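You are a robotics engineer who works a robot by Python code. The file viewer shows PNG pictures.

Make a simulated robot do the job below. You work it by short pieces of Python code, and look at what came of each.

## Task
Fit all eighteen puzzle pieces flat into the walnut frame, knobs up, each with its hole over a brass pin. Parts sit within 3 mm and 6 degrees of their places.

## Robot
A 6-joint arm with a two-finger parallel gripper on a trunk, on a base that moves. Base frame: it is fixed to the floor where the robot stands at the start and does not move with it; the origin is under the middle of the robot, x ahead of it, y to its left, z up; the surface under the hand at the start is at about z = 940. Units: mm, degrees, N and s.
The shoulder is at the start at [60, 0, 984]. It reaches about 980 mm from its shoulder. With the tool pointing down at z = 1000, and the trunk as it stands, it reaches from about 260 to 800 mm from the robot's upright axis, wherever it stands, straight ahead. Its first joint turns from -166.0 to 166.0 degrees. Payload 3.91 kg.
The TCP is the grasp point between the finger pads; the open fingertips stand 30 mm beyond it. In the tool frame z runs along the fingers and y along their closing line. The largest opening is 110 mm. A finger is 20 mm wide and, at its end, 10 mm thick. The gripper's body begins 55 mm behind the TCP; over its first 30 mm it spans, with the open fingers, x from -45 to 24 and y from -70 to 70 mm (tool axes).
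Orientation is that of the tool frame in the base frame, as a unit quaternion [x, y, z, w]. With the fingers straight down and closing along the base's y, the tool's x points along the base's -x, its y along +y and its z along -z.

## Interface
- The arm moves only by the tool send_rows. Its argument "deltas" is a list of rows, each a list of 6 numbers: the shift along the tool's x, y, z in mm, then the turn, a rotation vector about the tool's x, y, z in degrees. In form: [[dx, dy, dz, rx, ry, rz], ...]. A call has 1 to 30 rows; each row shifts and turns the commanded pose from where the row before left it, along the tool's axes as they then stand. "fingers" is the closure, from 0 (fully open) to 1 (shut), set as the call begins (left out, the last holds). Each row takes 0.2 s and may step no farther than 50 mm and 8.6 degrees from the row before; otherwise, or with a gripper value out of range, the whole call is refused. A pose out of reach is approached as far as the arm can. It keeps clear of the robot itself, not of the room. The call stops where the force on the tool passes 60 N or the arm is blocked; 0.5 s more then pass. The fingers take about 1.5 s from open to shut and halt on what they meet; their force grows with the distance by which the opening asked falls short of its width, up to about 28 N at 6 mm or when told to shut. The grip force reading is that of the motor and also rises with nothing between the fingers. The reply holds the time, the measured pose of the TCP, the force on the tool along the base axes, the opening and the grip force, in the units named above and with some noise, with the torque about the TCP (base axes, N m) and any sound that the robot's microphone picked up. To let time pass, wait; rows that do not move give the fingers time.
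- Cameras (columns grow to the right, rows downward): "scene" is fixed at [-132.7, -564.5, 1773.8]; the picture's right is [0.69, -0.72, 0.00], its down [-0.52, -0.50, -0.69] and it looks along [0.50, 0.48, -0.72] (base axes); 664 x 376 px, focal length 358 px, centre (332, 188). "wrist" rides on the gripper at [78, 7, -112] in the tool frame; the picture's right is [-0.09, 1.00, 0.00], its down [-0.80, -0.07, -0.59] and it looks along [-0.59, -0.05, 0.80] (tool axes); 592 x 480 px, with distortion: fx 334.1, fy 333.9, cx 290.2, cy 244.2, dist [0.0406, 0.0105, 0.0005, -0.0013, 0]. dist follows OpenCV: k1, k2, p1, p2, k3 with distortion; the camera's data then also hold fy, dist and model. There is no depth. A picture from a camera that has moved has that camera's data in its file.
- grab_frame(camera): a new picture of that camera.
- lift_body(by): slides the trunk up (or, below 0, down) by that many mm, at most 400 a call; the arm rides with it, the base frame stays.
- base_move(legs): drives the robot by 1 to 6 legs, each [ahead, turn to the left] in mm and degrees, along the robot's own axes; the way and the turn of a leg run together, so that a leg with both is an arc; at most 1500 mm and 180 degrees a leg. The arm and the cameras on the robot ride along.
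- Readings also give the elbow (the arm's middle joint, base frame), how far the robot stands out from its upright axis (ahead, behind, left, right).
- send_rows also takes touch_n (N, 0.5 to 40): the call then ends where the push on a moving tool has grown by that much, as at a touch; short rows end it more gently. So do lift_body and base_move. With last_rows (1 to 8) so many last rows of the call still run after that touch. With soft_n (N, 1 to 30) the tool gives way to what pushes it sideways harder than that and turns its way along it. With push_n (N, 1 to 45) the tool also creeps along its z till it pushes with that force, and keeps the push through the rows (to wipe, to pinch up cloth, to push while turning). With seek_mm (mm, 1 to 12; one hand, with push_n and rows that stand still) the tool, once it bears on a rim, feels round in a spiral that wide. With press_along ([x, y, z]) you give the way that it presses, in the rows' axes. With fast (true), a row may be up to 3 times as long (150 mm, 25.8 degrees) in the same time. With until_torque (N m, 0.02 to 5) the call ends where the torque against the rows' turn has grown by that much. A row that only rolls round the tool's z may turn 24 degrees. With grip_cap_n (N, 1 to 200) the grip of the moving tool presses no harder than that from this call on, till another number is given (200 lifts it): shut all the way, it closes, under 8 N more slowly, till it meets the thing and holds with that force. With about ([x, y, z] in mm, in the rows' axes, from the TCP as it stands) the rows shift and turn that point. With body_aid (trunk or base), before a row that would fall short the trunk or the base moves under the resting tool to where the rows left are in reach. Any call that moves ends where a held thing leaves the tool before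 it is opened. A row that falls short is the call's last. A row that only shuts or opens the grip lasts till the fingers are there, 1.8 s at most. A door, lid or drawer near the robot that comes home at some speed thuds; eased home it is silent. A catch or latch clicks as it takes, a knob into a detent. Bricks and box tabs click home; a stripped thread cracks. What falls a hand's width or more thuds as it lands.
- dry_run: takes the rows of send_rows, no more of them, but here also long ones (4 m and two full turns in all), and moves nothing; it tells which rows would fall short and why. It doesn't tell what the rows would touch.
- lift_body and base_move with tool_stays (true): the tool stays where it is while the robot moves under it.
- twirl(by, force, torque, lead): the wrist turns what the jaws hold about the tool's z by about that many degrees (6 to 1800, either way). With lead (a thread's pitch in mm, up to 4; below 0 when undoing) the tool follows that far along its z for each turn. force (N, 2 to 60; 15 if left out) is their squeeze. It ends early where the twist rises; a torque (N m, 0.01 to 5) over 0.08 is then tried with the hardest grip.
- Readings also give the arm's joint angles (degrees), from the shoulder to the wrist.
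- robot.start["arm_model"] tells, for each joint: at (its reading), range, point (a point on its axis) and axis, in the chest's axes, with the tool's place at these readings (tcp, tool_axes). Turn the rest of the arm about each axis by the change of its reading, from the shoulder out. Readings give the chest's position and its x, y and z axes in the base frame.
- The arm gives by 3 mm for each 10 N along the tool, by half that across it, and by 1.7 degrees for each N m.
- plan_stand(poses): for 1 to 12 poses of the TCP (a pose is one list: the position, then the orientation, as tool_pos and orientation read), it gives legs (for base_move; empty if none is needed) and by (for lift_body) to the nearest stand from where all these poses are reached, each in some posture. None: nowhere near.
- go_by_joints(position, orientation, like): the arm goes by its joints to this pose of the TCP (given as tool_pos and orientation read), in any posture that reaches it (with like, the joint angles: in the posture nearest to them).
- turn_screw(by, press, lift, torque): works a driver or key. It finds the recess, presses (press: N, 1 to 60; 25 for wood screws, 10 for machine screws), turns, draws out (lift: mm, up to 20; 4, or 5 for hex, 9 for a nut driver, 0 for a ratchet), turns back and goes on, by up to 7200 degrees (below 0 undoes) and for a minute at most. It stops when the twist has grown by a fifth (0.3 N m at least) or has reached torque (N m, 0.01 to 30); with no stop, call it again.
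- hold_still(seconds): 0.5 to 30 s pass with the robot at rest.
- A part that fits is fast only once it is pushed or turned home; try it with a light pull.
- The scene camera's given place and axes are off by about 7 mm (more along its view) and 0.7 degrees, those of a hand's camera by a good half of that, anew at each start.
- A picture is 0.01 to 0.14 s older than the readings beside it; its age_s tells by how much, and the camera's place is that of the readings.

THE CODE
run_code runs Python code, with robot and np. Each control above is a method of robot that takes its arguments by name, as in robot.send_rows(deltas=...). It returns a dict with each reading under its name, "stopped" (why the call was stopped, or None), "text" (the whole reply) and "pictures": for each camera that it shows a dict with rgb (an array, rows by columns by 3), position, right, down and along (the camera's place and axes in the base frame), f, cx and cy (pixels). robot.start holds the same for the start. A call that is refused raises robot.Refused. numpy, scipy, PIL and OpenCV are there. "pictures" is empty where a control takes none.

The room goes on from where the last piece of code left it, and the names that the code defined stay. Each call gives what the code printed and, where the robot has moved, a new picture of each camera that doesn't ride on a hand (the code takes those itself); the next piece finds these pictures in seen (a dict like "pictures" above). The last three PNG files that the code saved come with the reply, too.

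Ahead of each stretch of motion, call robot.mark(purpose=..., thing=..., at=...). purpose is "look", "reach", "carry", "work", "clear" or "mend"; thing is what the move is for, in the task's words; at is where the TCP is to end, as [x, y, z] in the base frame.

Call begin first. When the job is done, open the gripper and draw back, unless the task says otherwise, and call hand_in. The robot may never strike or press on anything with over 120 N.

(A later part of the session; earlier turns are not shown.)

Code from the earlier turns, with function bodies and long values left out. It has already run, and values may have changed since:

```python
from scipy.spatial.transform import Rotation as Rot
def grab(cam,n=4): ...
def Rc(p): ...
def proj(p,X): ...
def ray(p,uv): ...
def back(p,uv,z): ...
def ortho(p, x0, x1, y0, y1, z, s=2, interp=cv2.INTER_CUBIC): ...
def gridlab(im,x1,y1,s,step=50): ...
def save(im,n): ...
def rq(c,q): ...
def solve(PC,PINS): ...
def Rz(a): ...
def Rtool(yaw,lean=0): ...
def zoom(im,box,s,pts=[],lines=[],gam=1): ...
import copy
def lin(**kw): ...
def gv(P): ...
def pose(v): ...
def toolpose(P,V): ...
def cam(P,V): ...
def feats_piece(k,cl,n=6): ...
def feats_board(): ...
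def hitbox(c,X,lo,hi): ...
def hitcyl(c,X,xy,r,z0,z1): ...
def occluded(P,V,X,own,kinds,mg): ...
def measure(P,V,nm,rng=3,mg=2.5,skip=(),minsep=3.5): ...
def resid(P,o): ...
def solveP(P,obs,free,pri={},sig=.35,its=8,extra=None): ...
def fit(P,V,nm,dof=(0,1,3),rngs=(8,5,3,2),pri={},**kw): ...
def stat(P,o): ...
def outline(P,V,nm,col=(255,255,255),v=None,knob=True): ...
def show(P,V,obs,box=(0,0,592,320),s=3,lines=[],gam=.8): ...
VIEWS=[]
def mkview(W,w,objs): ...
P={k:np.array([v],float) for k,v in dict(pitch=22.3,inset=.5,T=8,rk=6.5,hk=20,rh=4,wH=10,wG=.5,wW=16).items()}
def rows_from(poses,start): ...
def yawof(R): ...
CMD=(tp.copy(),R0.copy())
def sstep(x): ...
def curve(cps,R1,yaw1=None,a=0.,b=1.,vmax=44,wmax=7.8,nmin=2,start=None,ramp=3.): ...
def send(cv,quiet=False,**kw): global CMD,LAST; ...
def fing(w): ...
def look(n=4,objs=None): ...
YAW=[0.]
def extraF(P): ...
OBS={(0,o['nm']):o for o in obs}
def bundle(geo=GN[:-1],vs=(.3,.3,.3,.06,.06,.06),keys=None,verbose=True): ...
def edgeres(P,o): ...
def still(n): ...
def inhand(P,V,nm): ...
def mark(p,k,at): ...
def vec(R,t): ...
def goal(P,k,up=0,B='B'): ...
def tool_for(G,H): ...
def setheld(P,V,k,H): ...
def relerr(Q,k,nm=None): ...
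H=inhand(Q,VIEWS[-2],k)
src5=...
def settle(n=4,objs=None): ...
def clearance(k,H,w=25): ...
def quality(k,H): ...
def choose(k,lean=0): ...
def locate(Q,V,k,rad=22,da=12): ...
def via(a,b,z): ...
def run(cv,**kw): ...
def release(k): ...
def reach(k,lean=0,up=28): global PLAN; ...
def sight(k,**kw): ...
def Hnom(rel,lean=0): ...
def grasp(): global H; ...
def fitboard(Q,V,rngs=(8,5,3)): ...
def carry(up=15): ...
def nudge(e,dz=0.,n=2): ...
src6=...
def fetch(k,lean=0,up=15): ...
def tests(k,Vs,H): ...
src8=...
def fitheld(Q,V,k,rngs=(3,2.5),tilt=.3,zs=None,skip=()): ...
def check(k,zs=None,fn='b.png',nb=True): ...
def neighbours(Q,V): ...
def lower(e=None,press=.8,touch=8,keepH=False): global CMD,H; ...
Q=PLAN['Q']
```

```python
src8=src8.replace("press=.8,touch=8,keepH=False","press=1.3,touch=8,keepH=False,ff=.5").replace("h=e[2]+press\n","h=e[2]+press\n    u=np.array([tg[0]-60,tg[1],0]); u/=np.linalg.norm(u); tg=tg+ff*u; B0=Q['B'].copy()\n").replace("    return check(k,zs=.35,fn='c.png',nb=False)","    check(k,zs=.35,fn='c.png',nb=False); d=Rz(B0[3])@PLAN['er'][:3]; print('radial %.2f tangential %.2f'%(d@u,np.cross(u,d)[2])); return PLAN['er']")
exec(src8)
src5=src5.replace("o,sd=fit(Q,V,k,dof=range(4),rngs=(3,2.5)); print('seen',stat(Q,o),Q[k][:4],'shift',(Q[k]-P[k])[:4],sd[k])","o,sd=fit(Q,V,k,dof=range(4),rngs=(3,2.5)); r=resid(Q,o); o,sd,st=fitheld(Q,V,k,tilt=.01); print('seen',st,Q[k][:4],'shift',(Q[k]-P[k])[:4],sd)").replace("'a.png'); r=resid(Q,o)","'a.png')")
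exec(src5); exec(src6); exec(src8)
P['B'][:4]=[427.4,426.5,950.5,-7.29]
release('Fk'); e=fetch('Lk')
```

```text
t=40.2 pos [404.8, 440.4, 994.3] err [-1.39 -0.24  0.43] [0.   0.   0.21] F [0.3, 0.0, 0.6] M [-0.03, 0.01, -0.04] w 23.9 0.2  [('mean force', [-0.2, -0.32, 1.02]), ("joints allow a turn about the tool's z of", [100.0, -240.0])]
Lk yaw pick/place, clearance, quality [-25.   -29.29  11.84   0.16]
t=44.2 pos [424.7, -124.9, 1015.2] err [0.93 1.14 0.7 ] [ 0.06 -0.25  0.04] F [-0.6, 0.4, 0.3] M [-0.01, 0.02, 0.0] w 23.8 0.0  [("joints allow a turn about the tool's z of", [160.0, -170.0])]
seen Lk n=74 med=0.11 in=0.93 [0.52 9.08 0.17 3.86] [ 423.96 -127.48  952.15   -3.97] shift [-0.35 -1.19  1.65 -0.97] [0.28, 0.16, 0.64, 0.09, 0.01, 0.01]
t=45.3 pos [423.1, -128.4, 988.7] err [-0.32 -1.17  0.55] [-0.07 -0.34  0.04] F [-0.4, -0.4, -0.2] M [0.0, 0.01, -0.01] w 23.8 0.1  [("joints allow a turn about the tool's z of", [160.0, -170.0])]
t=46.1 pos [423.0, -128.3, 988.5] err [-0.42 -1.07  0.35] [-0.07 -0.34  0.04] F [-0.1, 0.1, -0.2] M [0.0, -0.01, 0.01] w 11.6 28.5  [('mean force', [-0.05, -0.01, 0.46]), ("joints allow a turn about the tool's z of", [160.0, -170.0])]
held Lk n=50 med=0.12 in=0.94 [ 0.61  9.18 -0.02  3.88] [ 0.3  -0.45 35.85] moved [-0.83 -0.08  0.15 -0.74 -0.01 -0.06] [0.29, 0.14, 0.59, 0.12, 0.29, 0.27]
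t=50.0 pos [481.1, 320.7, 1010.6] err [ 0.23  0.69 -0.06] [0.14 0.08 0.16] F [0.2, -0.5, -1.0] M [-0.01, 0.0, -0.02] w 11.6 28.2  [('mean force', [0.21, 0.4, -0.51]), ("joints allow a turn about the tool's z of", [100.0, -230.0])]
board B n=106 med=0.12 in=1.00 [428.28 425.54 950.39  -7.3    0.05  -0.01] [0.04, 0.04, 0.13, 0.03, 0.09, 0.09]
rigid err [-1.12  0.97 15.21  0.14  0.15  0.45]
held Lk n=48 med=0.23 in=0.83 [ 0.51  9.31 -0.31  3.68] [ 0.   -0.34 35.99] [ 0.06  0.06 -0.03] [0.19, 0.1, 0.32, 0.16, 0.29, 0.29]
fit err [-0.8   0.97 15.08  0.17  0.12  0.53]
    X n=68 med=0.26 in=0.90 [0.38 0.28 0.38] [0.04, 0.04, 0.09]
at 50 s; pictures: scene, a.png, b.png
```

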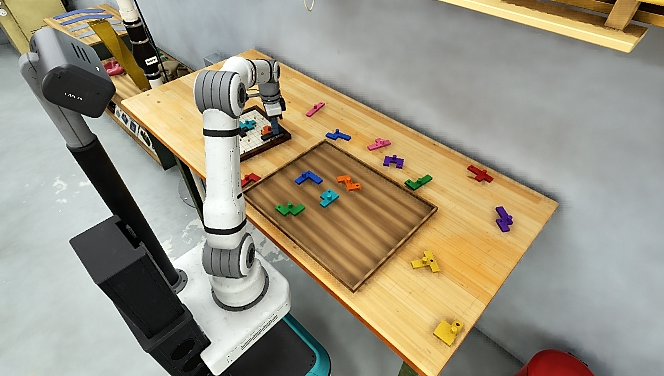

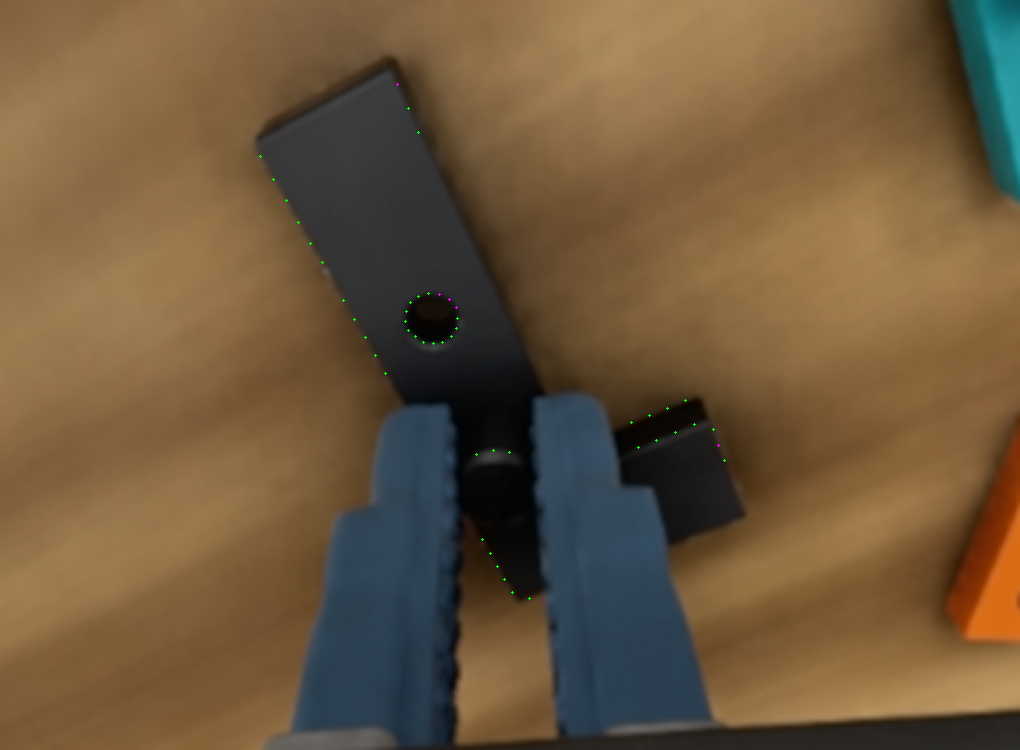

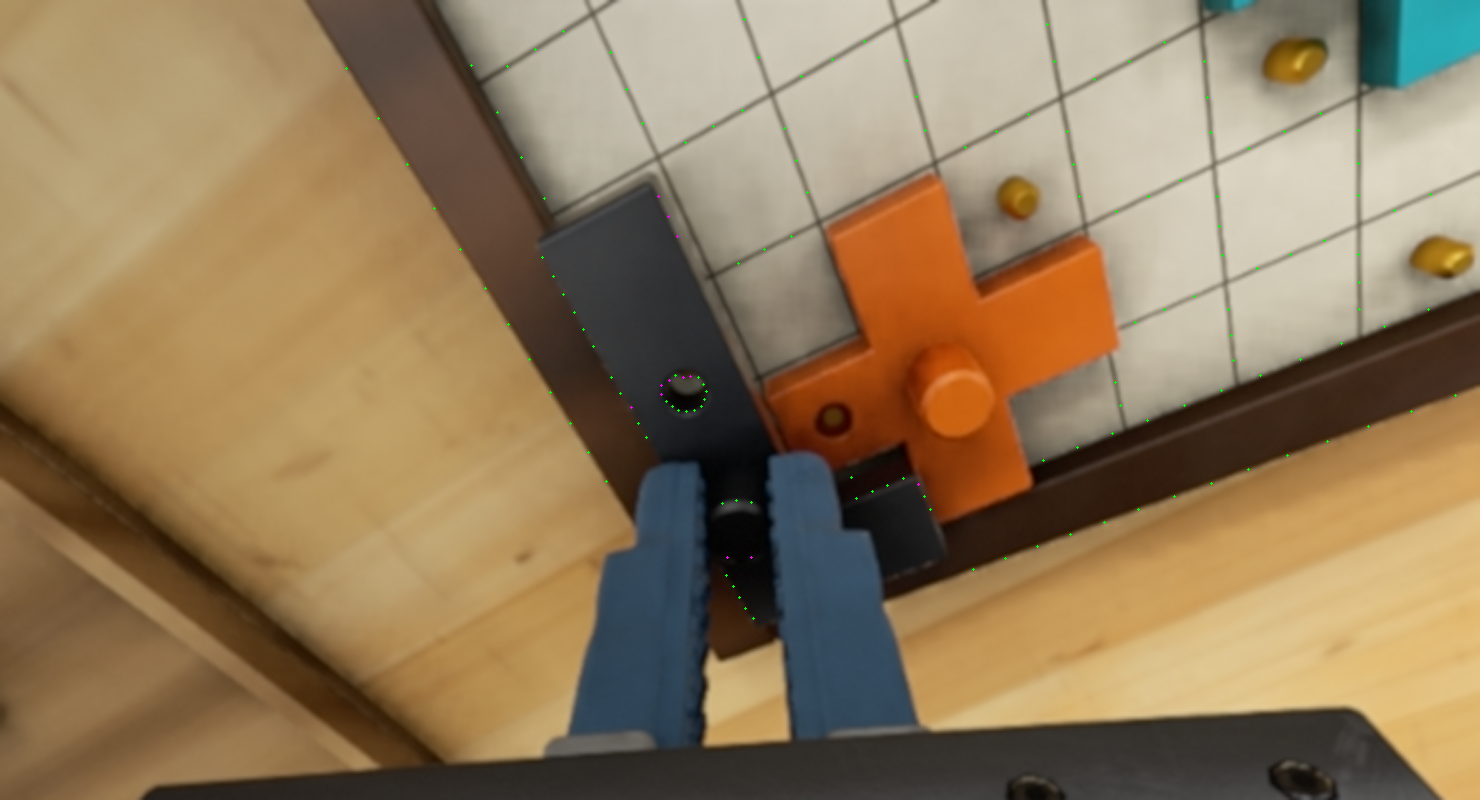

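```python
src9=r'''
def mixH(Ha,Hb,f=.5):
    R=Ha[0]@Rot.from_rotvec(Rot.from_matrix(Ha[0].T@Hb[0]).as_rotvec()*f).as_matrix(); return R,Ha[1]*(1-f)+Hb[1]*f
def curerr():
    Q=PLAN['Q']; setheld(Q,PLAN['V'],PLAN['k'],H); return relerr(Q,PLAN['k'])
def near(aim=(0,0,0),h=10.3,ff=.4,mix=.5):
    global H
    k=PLAN['k']; Q=PLAN['Q']; OBS[(PLAN['V']['id'],'B')]=PLAN['ob']
    if mix: H=mixH(H,inhand(Q,PLAN['V'],k),mix)
    e=curerr(); e[[0,1,3]]-=aim
    tg=CMD[0]-Rz(Q['B'][3])@e[:3]+[0,0,h]; Rg=Rz(-e[3])@CMD[1]; tg=tg+(CMD[1]-Rg)@H[1]
    u=np.array([tg[0]-60,tg[1],0]); u/=np.linalg.norm(u); tg=tg+ff*u; c=tg-CMD[0]
    mark('carry',k,tg-[0,0,h]); r=send(([(tg+[0,0,z],Rg) for z in ((e[2]-h)*.4,0,0)],YAW[0]-e[3]),touch_n=6)
    check(k,zs=.35,fn='b.png',nb=False); d=Rz(Q['B'][3])@(PLAN['er'][:3]-[aim[0],aim[1],0])
    print('step radial %.2f tang %.2f -> left radial %.2f tangential %.2f'%(c@u,np.cross(u,c)[2],d@u,np.cross(u,d)[2])); return PLAN['er']
def seat(aim=(0,0,0),ff=.1,**kw):
    e=curerr(); e[[0,1,3]]-=aim; return lower(e,keepH=True,ff=ff,**kw)
'''
exec(src9)
H=mixH(H,inhand(PLAN['Q'],PLAN['V'],'Lk')); H[1][1]=-.28
e=near((.15,.25,0),mix=0)
```

```text
t=51.0 pos [482.8, 319.2, 1005.7] err [ 0.66 -0.09 -0.11] [0.14 0.08 0.31] F [0.0, 0.0, -1.2] M [0.01, 0.02, -0.02] w 11.6 27.9  [("joints allow a turn about the tool's z of", [100.0, -230.0])]
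board B n=102 med=0.14 in=1.00 [427.79 426.27 951.08  -7.37   0.08   0.01] [0.04, 0.04, 0.13, 0.03, 0.09, 0.08]
rigid err [1.09 0.   9.67 0.18 0.19 0.53]
held Lk n=49 med=0.37 in=0.71 [0.06 9.3  0.65 3.85] [ 0.47  0.41 35.57] [-0.12 -0.04 -0.5 ] [0.22, 0.09, 0.32, 0.17, 0.29, 0.29]
fit err [ 1.03  0.75 10.02  0.68  0.29  0.45]
step radial 0.58 tang -1.34 -> left radial 0.50 tangential -0.84
at 51 s; pictures: scene, b.png
```

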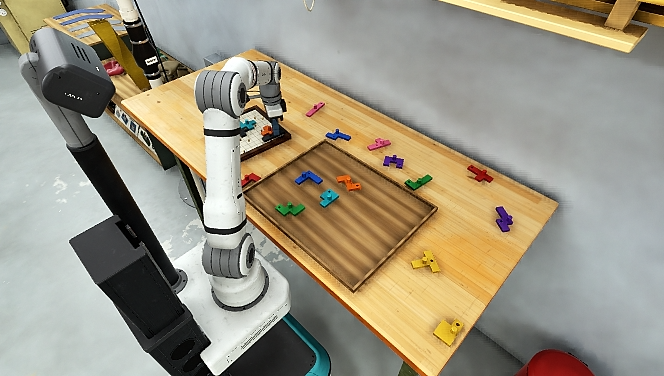

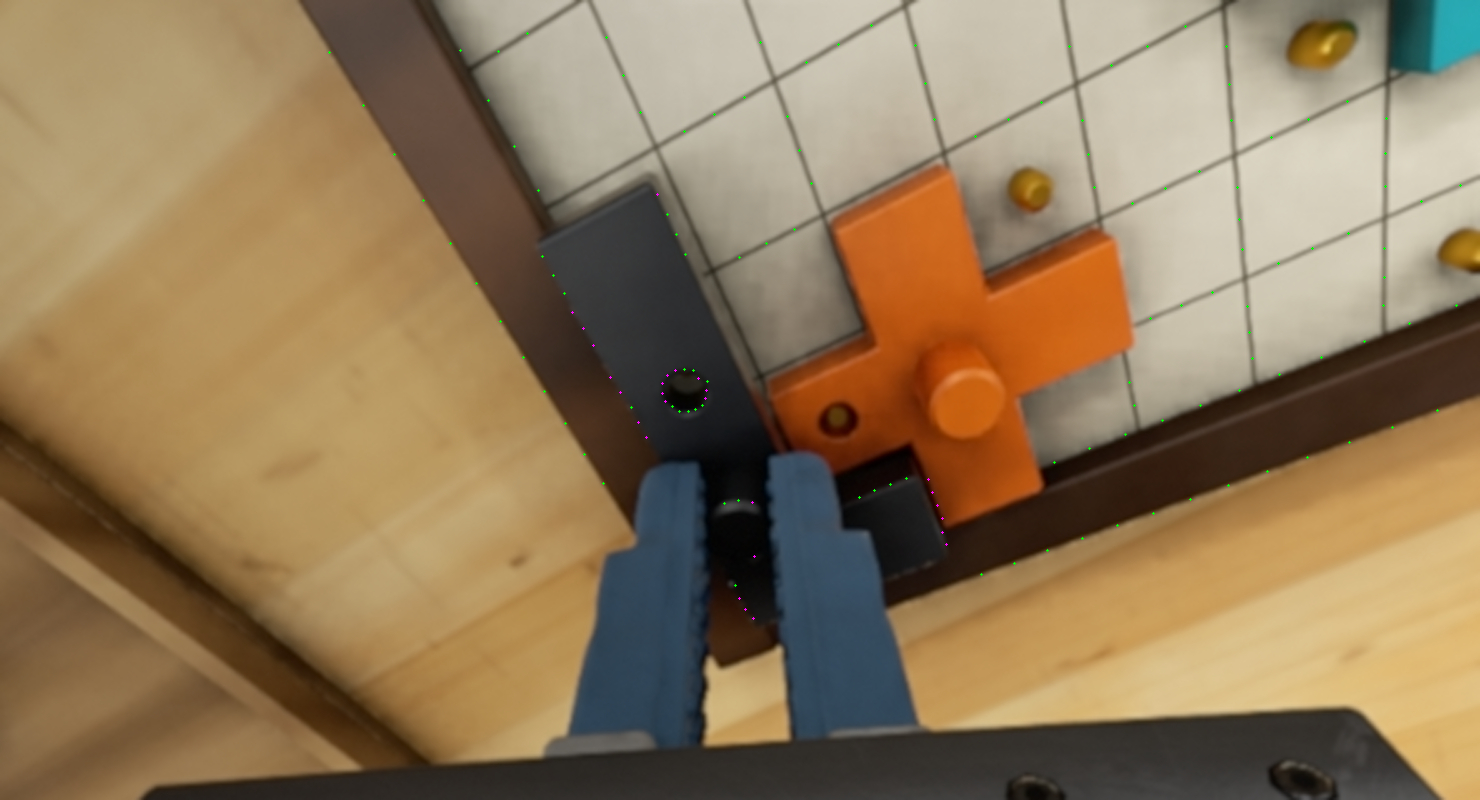

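```python
e=PLAN['er']; _=nudge([e[0]-.15,e[1]-.25,e[3]],dz=0)
```

```text
t=51.4 pos [481.4, 320.1, 1005.9] err [0.16 0.44 0.09] [ 0.17  0.19 -0.12] F [0.2, 0.8, -1.3] M [-0.02, 0.03, -0.01] w 11.6 27.6  [("joints allow a turn about the tool's z of", [100.0, -230.0])]
[-37.1, 21.4, 0.0, 95.1, 0.2, 63.6, 65.0]
board B n=103 med=0.11 in=1.00 [428.05 425.95 950.84  -7.61   0.1   -0.1 ] [0.04, 0.04, 0.13, 0.03, 0.09, 0.08]
rigid err [ 0.43  0.81  9.84 -0.17  0.12  0.43]
held Lk n=62 med=0.43 in=0.69 [ 0.12 10.02  0.41  3.98] [ 0.85  0.07 35.89] [ 0.13  0.1  -0.52] [0.16, 0.09, 0.3, 0.15, 0.29, 0.28]
fit err [-0.1   1.39  9.87  0.35  0.04  0.57]
at 51 s; pictures: scene, b.png
```

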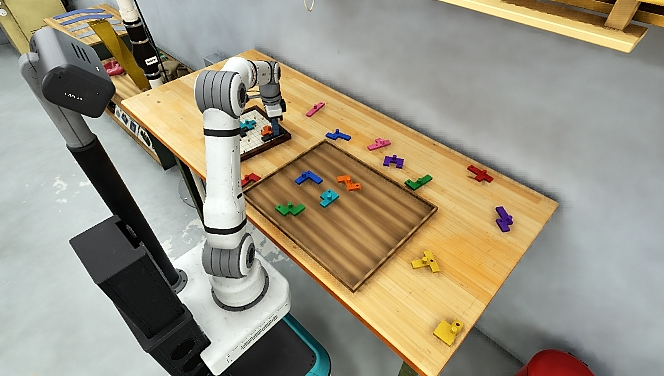

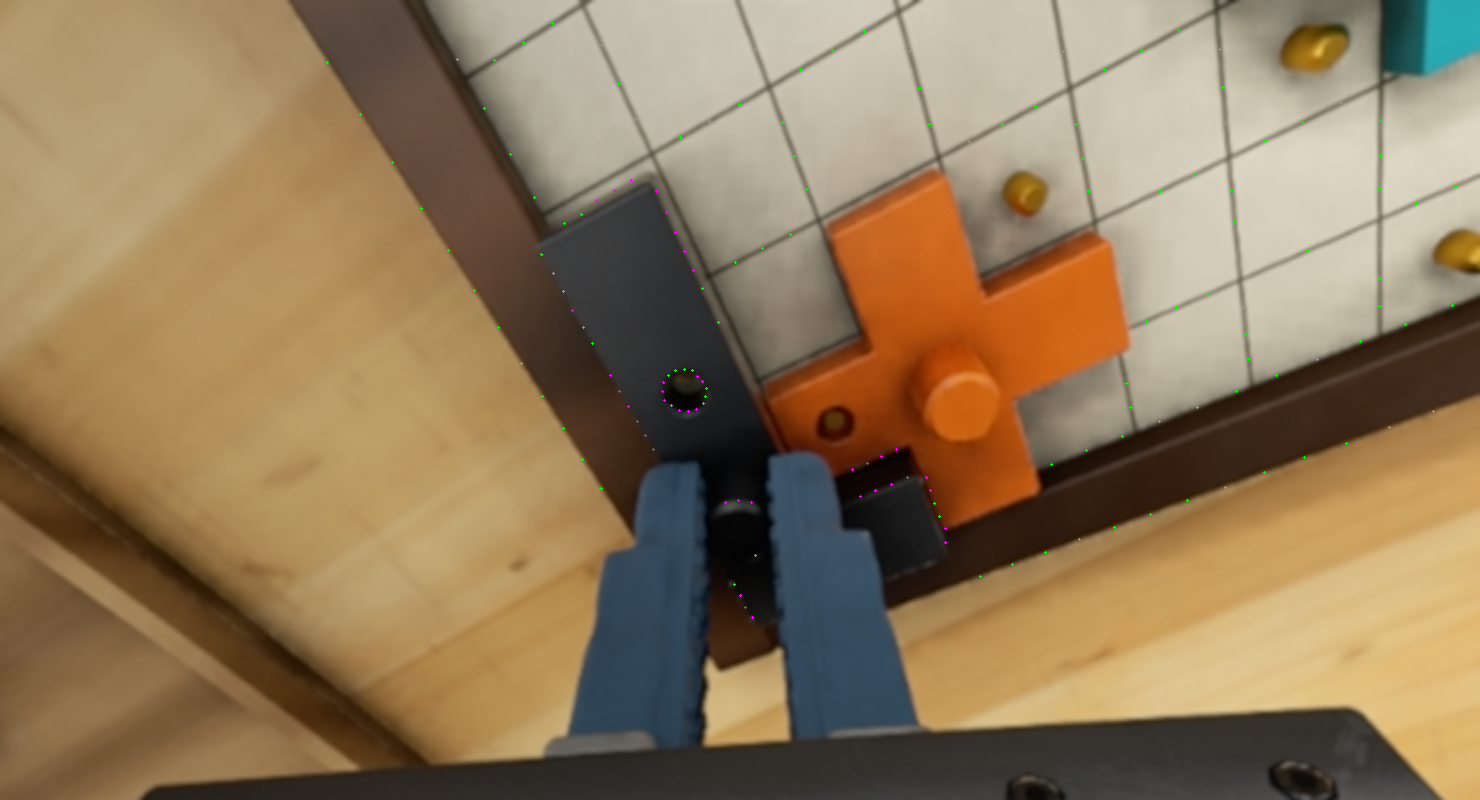

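```python
e=seat((.2,.35,0),ff=.1)
```

```text
t=52.7 pos [481.3, 319.9, 996.3] err [0.27 0.61 1.63] [-0.   -0.   -0.04] F [-0.5, -1.7, 0.6] M [-0.05, -0.02, 0.02] w 11.6 28.2  [("joints allow a turn about the tool's z of", [100.0, -230.0])]
board B n=100 med=0.11 in=1.00 [427.53 425.13 949.28  -7.27   0.04  -0.02] [0.04, 0.04, 0.12, 0.03, 0.08, 0.08]
rigid err [ 0.01  0.75  0.23 -0.31  0.01  0.43]
held Lk n=46 med=0.27 in=0.80 [0.09 9.3  0.25 3.88] [ 0.63  0.09 35.9 ] [ 0.04 -0.06 -0.46] [0.19, 0.08, 0.31, 0.18, 0.29, 0.29]
fit err [-0.31  1.27  0.25  0.15 -0.05  0.39]
radial 0.54 tangential 0.53
at 53 s; pictures: scene, c.png
```

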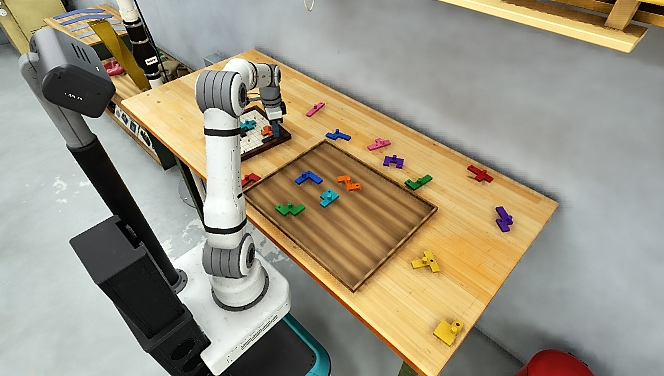

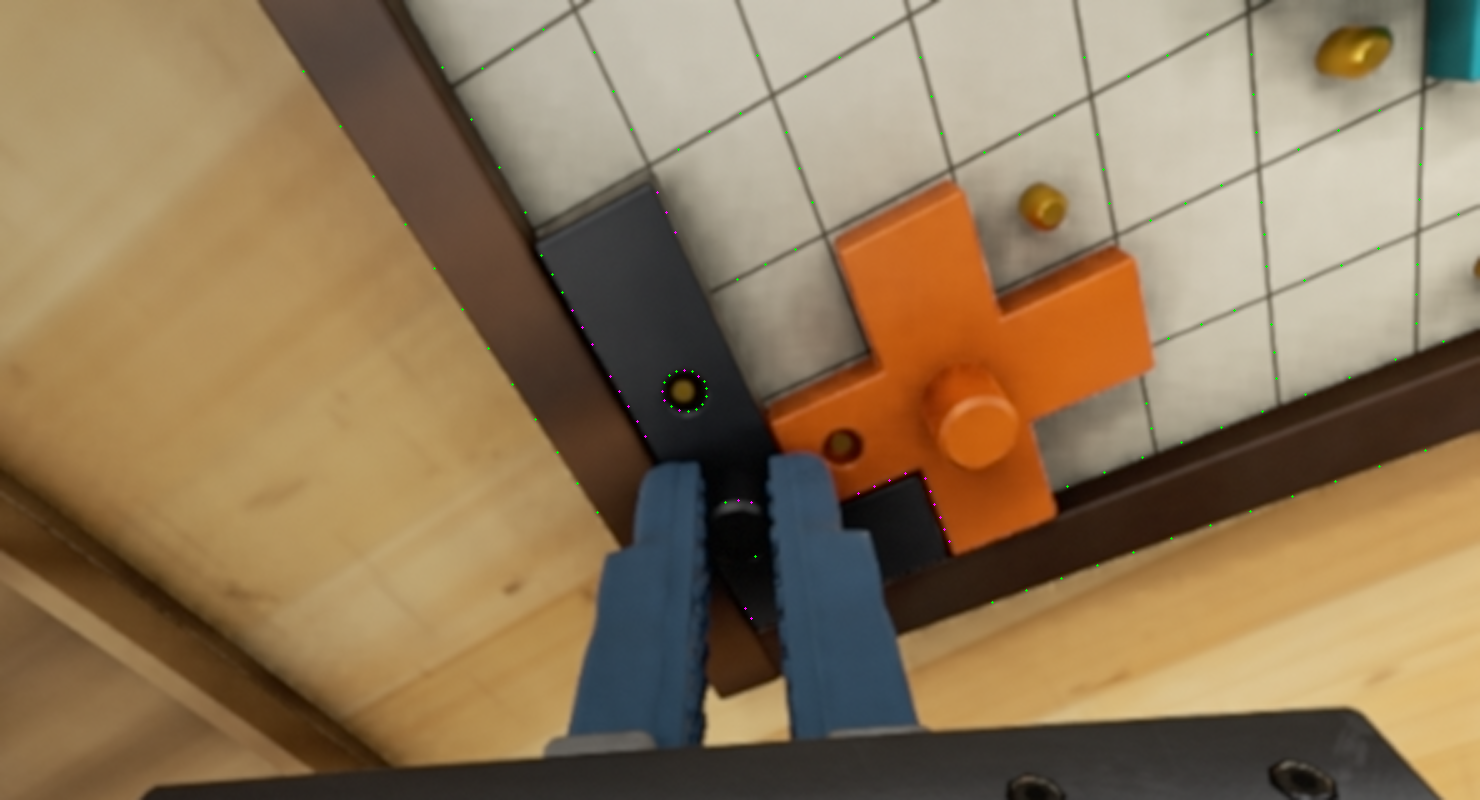

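```python
_=nudge([0,.95,-.3],dz=-.6)
```

```text
t=53.2 pos [480.1, 318.9, 996.5] err [-0.81  0.55  2.43] [ 0.11 -0.03  0.25] F [-1.0, 1.2, 3.1] M [0.0, -0.01, 0.01] w 11.6 28.0  [("joints allow a turn about the tool's z of", [100.0, -230.0])]
[-37.2, 21.7, 0.0, 96.2, 0.1, 62.0, 64.4]
board B n=100 med=0.12 in=1.00 [427.99 424.97 949.4   -7.31   0.11  -0.02] [0.04, 0.03, 0.12, 0.03, 0.08, 0.08]
rigid err [-0.31  0.02 -0.37  0.29  0.04  0.29]
held Lk n=43 med=0.15 in=0.95 [ 0.41  9.3  -0.17  3.85] [ 0.29 -0.43 36.03] [0.07 0.03 0.2 ] [0.17, 0.12, 0.31, 0.19, 0.29, 0.29]
fit err [-0.49 -0.07 -0.48  0.1  -0.02  0.34]
at 53 s; pictures: scene, b.png
```

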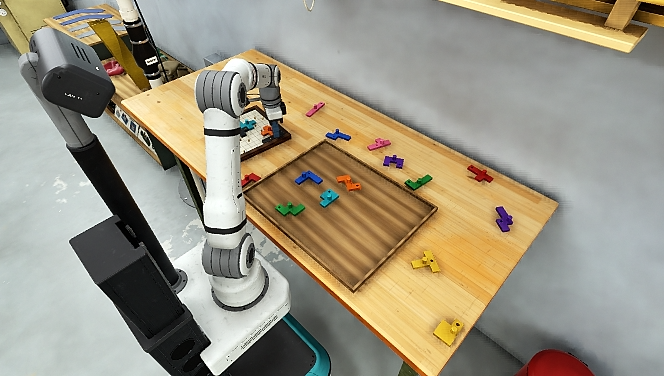

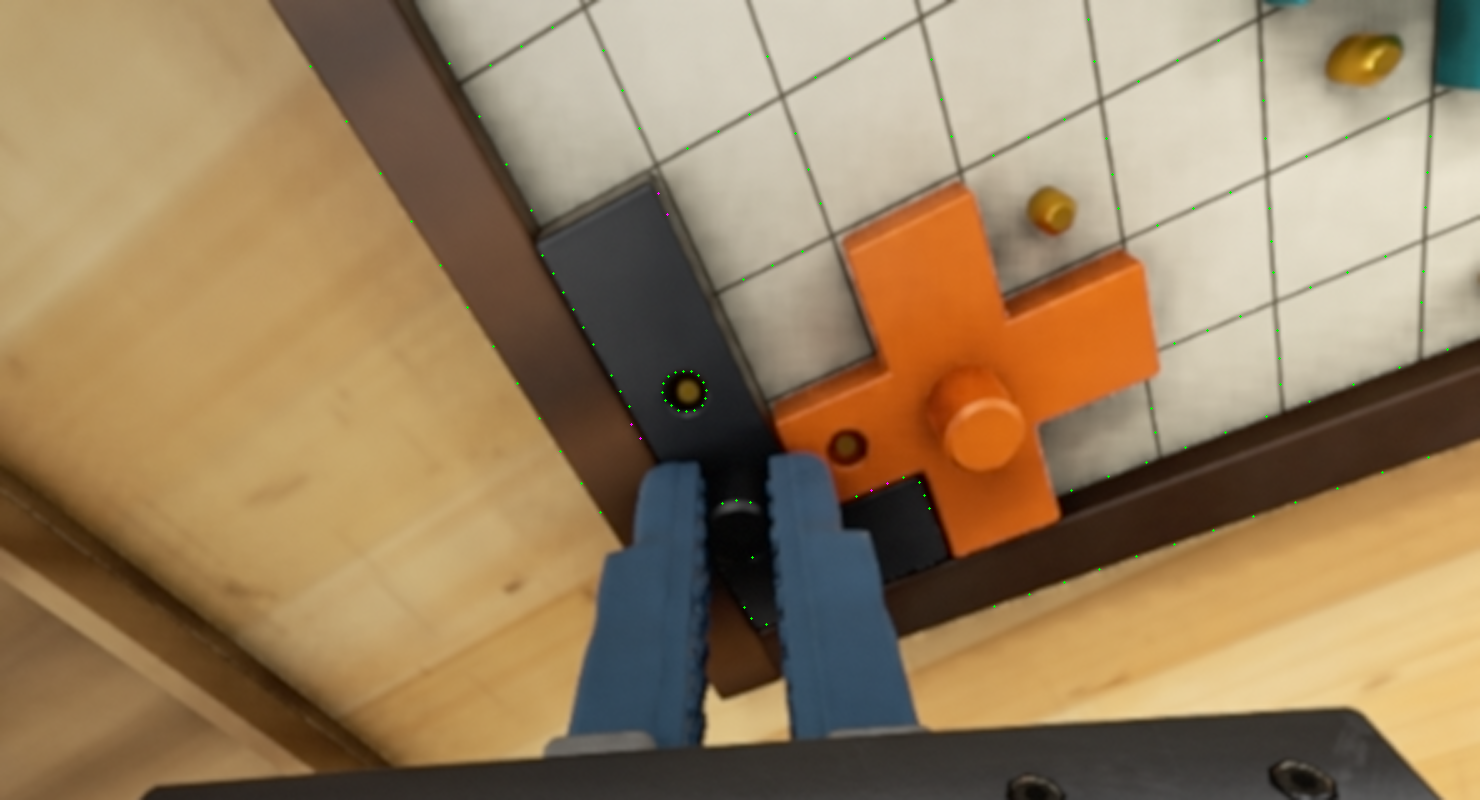

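```python
P['B'][:4]=[427.7,426.1,950.4,-7.3]
release('Lk'); e=fetch('U',up=13)
```

```text
t=54.0 pos [481.2, 319.1, 994.9] err [0.29 0.75 0.83] [-0.   -0.    0.25] F [0.1, 0.8, 0.3] M [-0.02, 0.01, -0.02] w 23.7 0.2  [('mean force', [-0.34, 0.44, 1.6]), ("joints allow a turn about the tool's z of", [100.0, -230.0])]
U yaw pick/place, clearance, quality [-25.   119.7   13.26   0.17]
t=57.7 pos [690.9, -64.6, 1008.5] err [ 0.98  1.09 -0.  ] [-0.09  0.14  0.18] F [0.2, 1.1, -0.3] M [-0.02, -0.01, 0.04] w 23.7 0.1  [("joints allow a turn about the tool's z of", [150.0, -190.0])]
seen U n=84 med=0.12 in=0.96 [0.46 9.23 0.01 3.76] [688.76 -63.56 945.46  28.66] shift [-1.7   2.38  0.95  0.66] [0.2, 0.11, 0.38, 0.13, 0.01, 0.01]
t=58.9 pos [689.5, -63.0, 982.0] err [1.28 0.31 0.54] [-0.09  0.14  0.18] F [0.1, -0.2, -0.1] M [0.0, 0.0, -0.01] w 23.7 0.0  [("joints allow a turn about the tool's z of", [150.0, -190.0])]
t=59.7 pos [689.8, -63.1, 981.8] err [1.58 0.21 0.34] [-0.09  0.14  0.18] F [-0.1, -0.2, -0.1] M [-0.04, 0.02, 0.0] w 11.8 28.1  [('mean force', [-0.28, 0.22, 0.11]), ("joints allow a turn about the tool's z of", [150.0, -190.0])]
held U n=67 med=0.09 in=0.97 [0.39 9.08 0.29 3.74] [-0.34 -0.34 34.67] moved [-0.45 -0.16  1.33  0.36  0.13  0.07] [0.14, 0.08, 0.33, 0.13, 0.27, 0.27]
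t=64.8 pos [441.0, 366.8, 1007.8] err [-1.43 -1.39  0.42] [-0.06 -0.1   0.23] F [1.1, 0.6, -1.1] M [-0.01, 0.02, -0.01] w 11.8 28.5  [('mean force', [0.24, 0.04, -0.65]), ("joints allow a turn about the tool's z of", [240.0, -90.0])]
board B n=210 med=0.07 in=1.00 [427.04 428.15 950.44  -7.34  -0.03  -0.07] [0.03, 0.03, 0.05, 0.02, 0.06, 0.05]
rigid err [ 1.06 -2.03 12.9   0.22 -0.17  0.01]
held U n=68 med=0.10 in=0.88 [0.32 9.2  0.35 3.79] [-0.33 -0.44 34.85] [-0.05  0.05 -0.07] [0.1, 0.11, 0.26, 0.13, 0.25, 0.27]
fit err [ 1.15 -1.98 12.73  0.3  -0.25  0.02]
    X n=70 med=0.19 in=0.91 [-0.17  0.63 -0.04] [0.03, 0.04, 0.09]
    Lk n=33 med=0.70 in=0.48 [ 0.27  0.65 -1.45] [0.06, 0.09, 0.17]
at 65 s; pictures: scene, a.png, b.png
```

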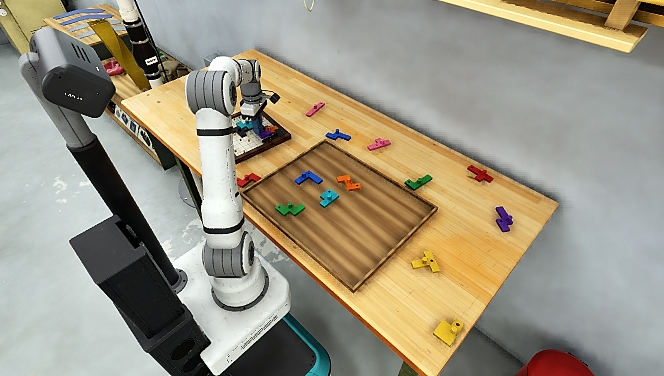

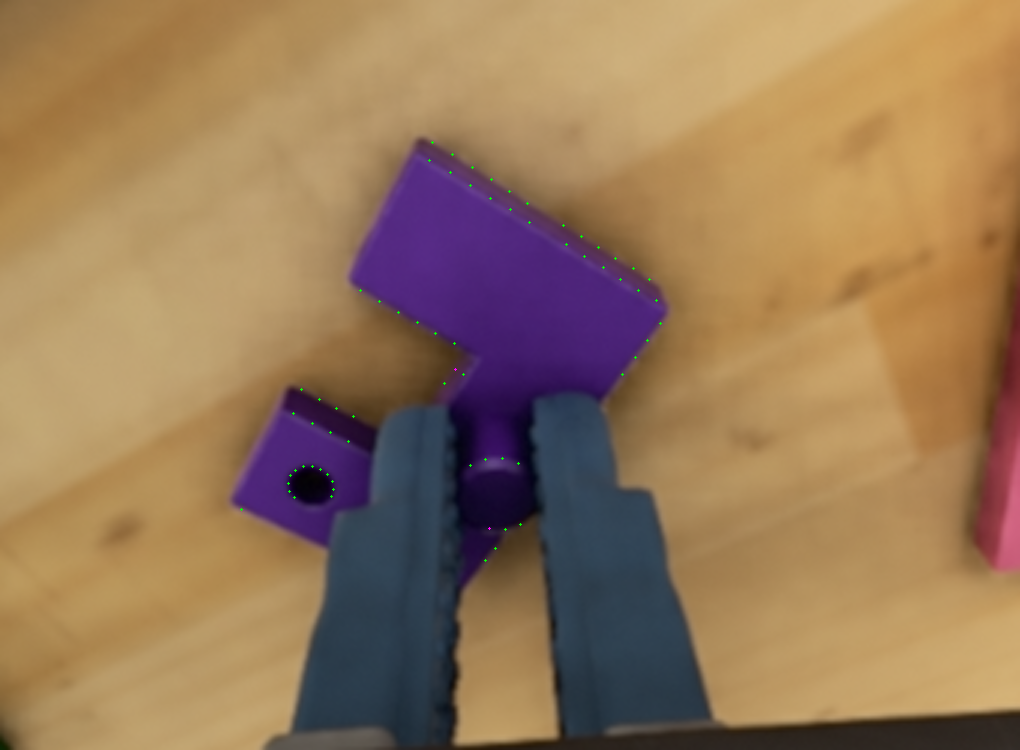

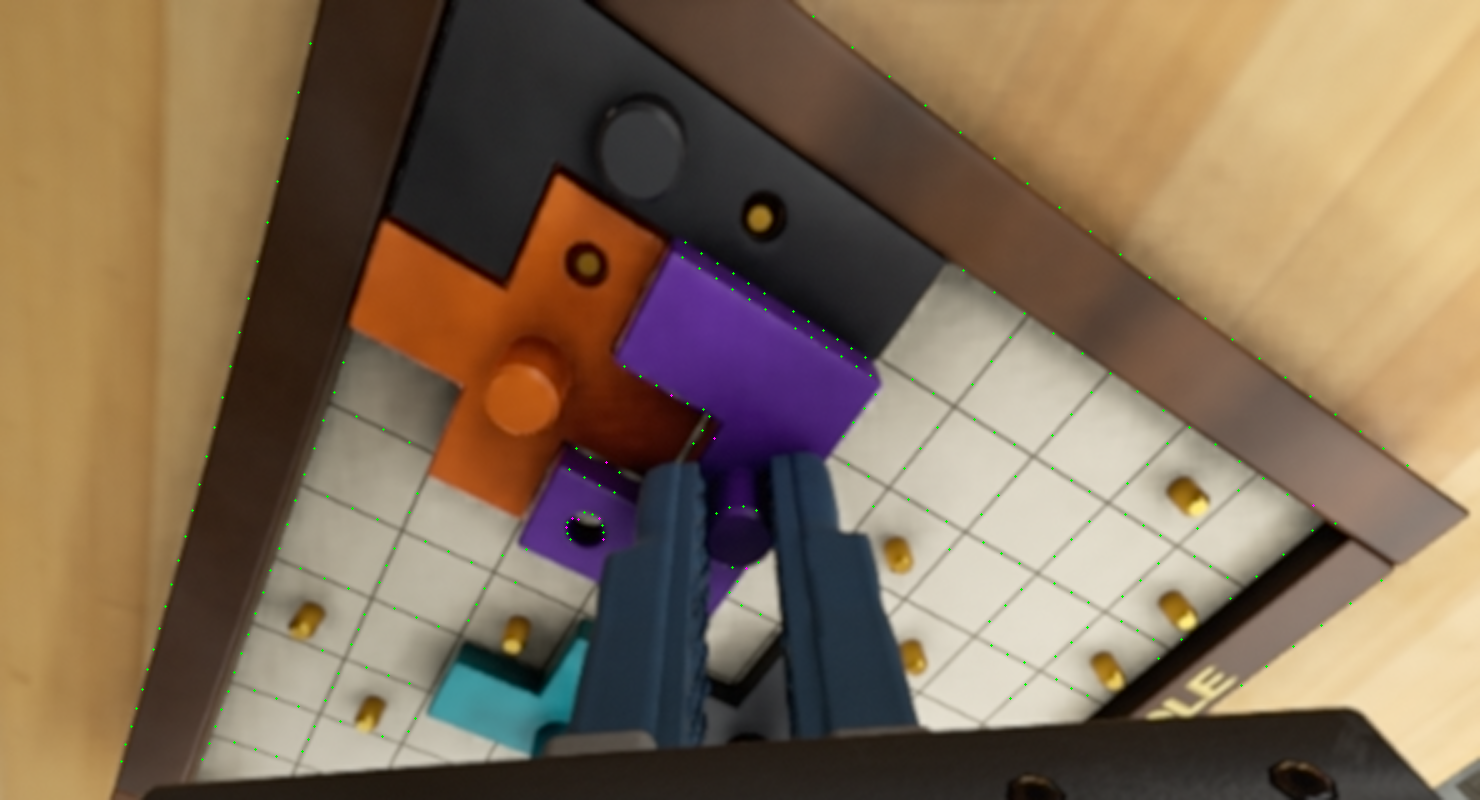

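```python
aim=(-.2,.3,0)
e=near(aim,h=10.5,ff=0)
if np.hypot(e[0]-aim[0],e[1]-aim[1])<.9: e=seat(aim,ff=.1)
```

```text
t=65.6 pos [440.3, 371.1, 1006.6] err [-1.13  0.45  1.54] [-0.06 -0.1   0.49] F [0.2, 0.2, -0.6] M [-0.01, 0.01, -0.02] w 11.8 27.4  [("joints allow a turn about the tool's z of", [240.0, -90.0])]
board B n=209 med=0.07 in=1.00 [426.61 428.24 950.09  -7.41  -0.07  -0.02] [0.03, 0.03, 0.05, 0.02, 0.06, 0.05]
rigid err [ 0.27  0.29 10.83  0.22 -0.15  0.01]
held U n=68 med=0.15 in=0.84 [0.34 9.29 0.28 3.8 ] [-0.44 -0.45 34.97] [-0.04  0.01  0.05] [0.11, 0.12, 0.26, 0.14, 0.25, 0.27]
fit err [ 0.26  0.4  10.62  0.18 -0.18  0.04]
step radial 1.00 tang 2.46 -> left radial 0.28 tangential -0.38
t=66.9 pos [440.6, 371.2, 994.6] err [-0.43  0.4   1.67] [-0.06 -0.1   0.2 ] F [-1.1, -1.2, 2.9] M [0.01, 0.0, -0.01] w 11.8 28.2  [("joints allow a turn about the tool's z of", [240.0, -90.0])]
board B n=185 med=0.08 in=0.99 [426.62 428.04 949.32  -7.36  -0.07   0.09] [0.03, 0.03, 0.06, 0.03, 0.06, 0.05]
rigid err [-0.29  0.57 -0.49 -0.28 -0.14 -0.02]
held U n=49 med=0.10 in=0.88 [0.51 9.3  0.1  3.72] [-0.51 -0.35 34.92] [ 0.01  0.06 -0.12] [0.13, 0.2, 0.29, 0.17, 0.25, 0.28]
fit err [-0.42  0.69 -0.65 -0.16 -0.18 -0.06]
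radial 0.27 tangential 0.58
at 67 s; pictures: scene, b.png, c.png
```

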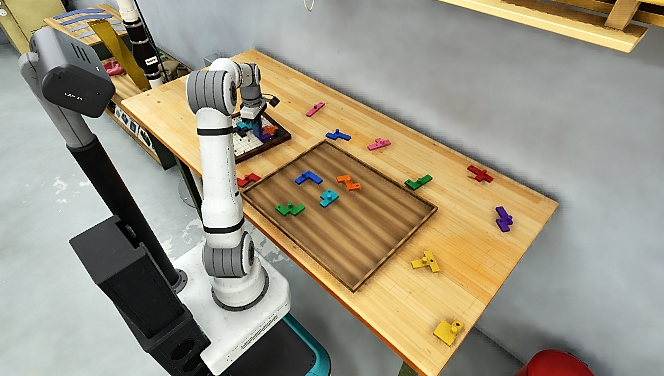

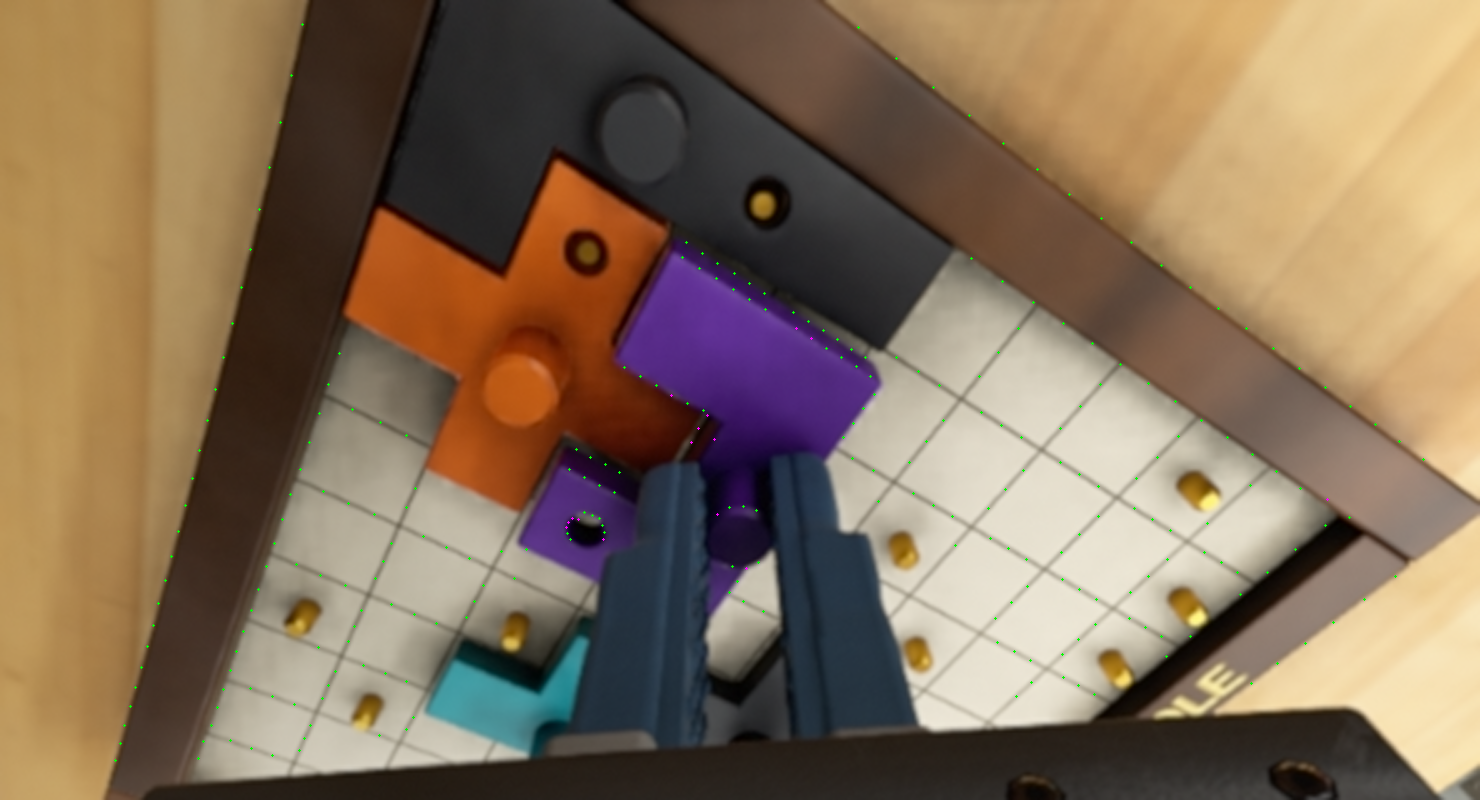

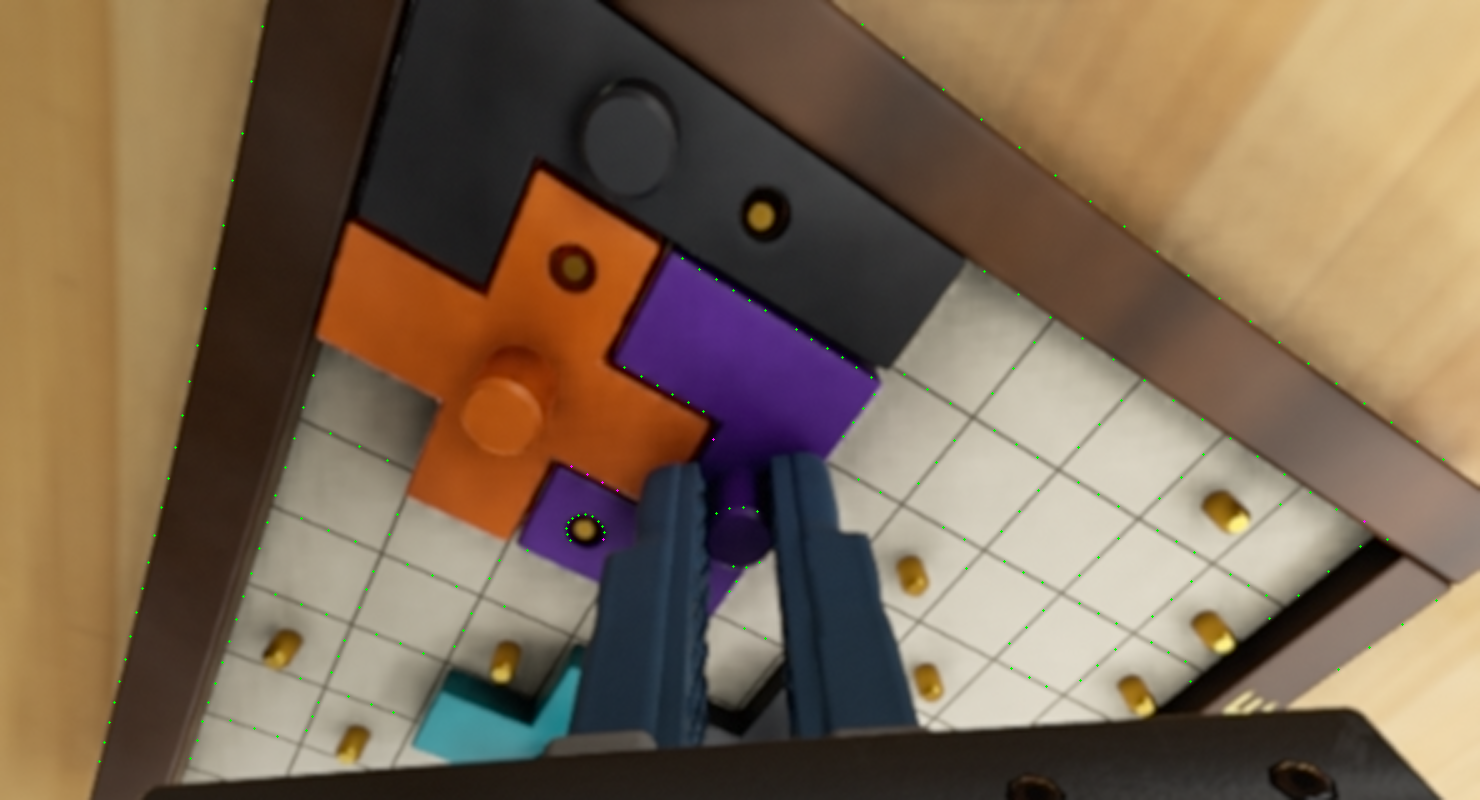

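```python
_=nudge([-.2,.9,-.2],dz=.7)
```

```text
t=67.4 pos [440.6, 371.3, 994.6] err [-0.52  1.42  0.97] [-0.06 -0.1  -0.  ] F [0.0, 0.2, 4.0] M [0.0, 0.05, -0.02] w 11.8 27.8  [("joints allow a turn about the tool's z of", [240.0, -90.0])]
[-44.3, 22.3, 0.0, 95.6, -0.1, 62.2, -74.2]
board B n=185 med=0.08 in=0.99 [426.68 427.05 950.03  -7.38  -0.06   0.06] [0.03, 0.03, 0.06, 0.03, 0.06, 0.05]
rigid err [-0.24  0.65 -0.5  -0.27 -0.14 -0.01]
held U n=49 med=0.10 in=0.88 [0.52 9.3  0.09 3.72] [-0.51 -0.33 34.91] [ 0.02  0.07 -0.12] [0.13, 0.2, 0.29, 0.17, 0.25, 0.28]
fit err [-0.39  0.76 -0.65 -0.16 -0.18 -0.06]
at 67 s; pictures: scene, b.png
```

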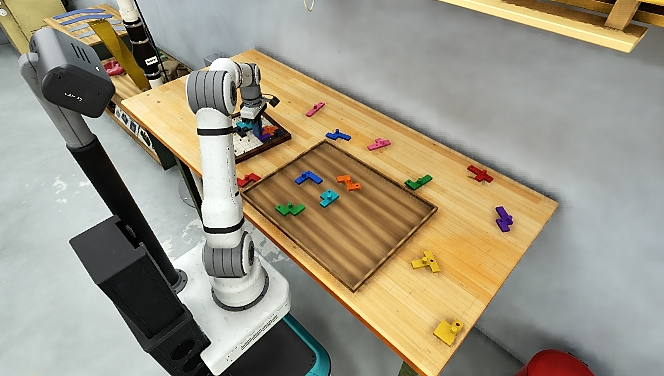

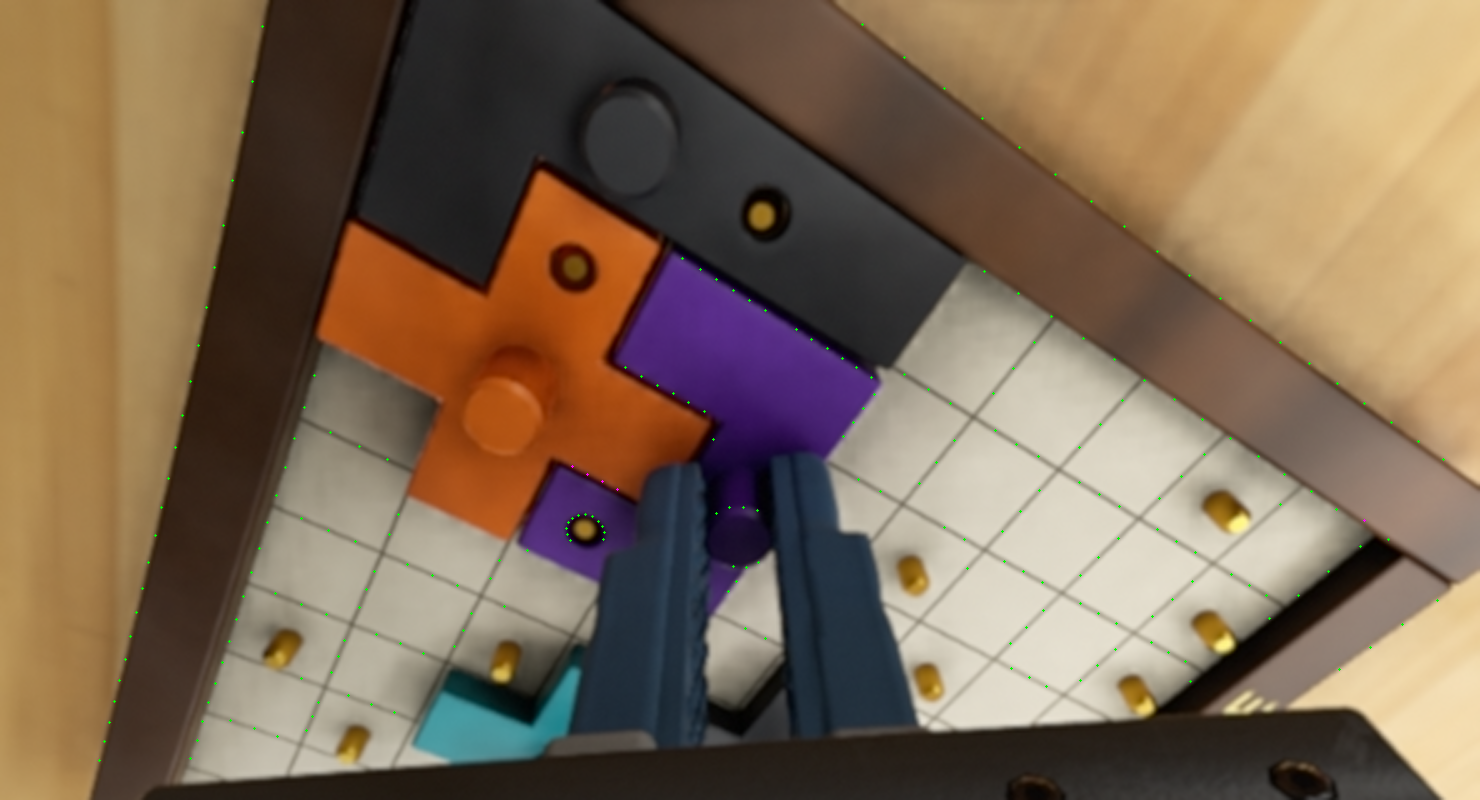

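```python
_=nudge([-.1,.4,0],dz=1.0,n=3)
```

```text
t=68.1 pos [439.8, 369.3, 995.2] err [-1.36 -0.17  0.57] [-0.06 -0.1   0.1 ] F [0.9, 1.3, -1.6] M [0.06, -0.03, 0.08] w 11.8 27.7  [('mean force', [0.67, 1.84, -0.3]), ("joints allow a turn about the tool's z of", [240.0, -90.0])]
[-44.2, 22.1, 0.0, 95.8, -0.1, 62.0, -74.3]
board B n=185 med=0.08 in=0.99 [427.17 427.25 950.73  -7.33  -0.04  -0.08] [0.03, 0.03, 0.06, 0.03, 0.06, 0.05]
rigid err [-0.53  0.02 -0.23 -0.24 -0.11 -0.02]
held U n=49 med=0.14 in=0.86 [0.48 9.3  0.11 3.71] [-0.51 -0.37 34.94] [-0.01  0.09 -0.16] [0.13, 0.2, 0.29, 0.17, 0.26, 0.28]
fit err [-0.65  0.15 -0.41 -0.08 -0.18 -0.06]
at 68 s; pictures: scene, b.png
```

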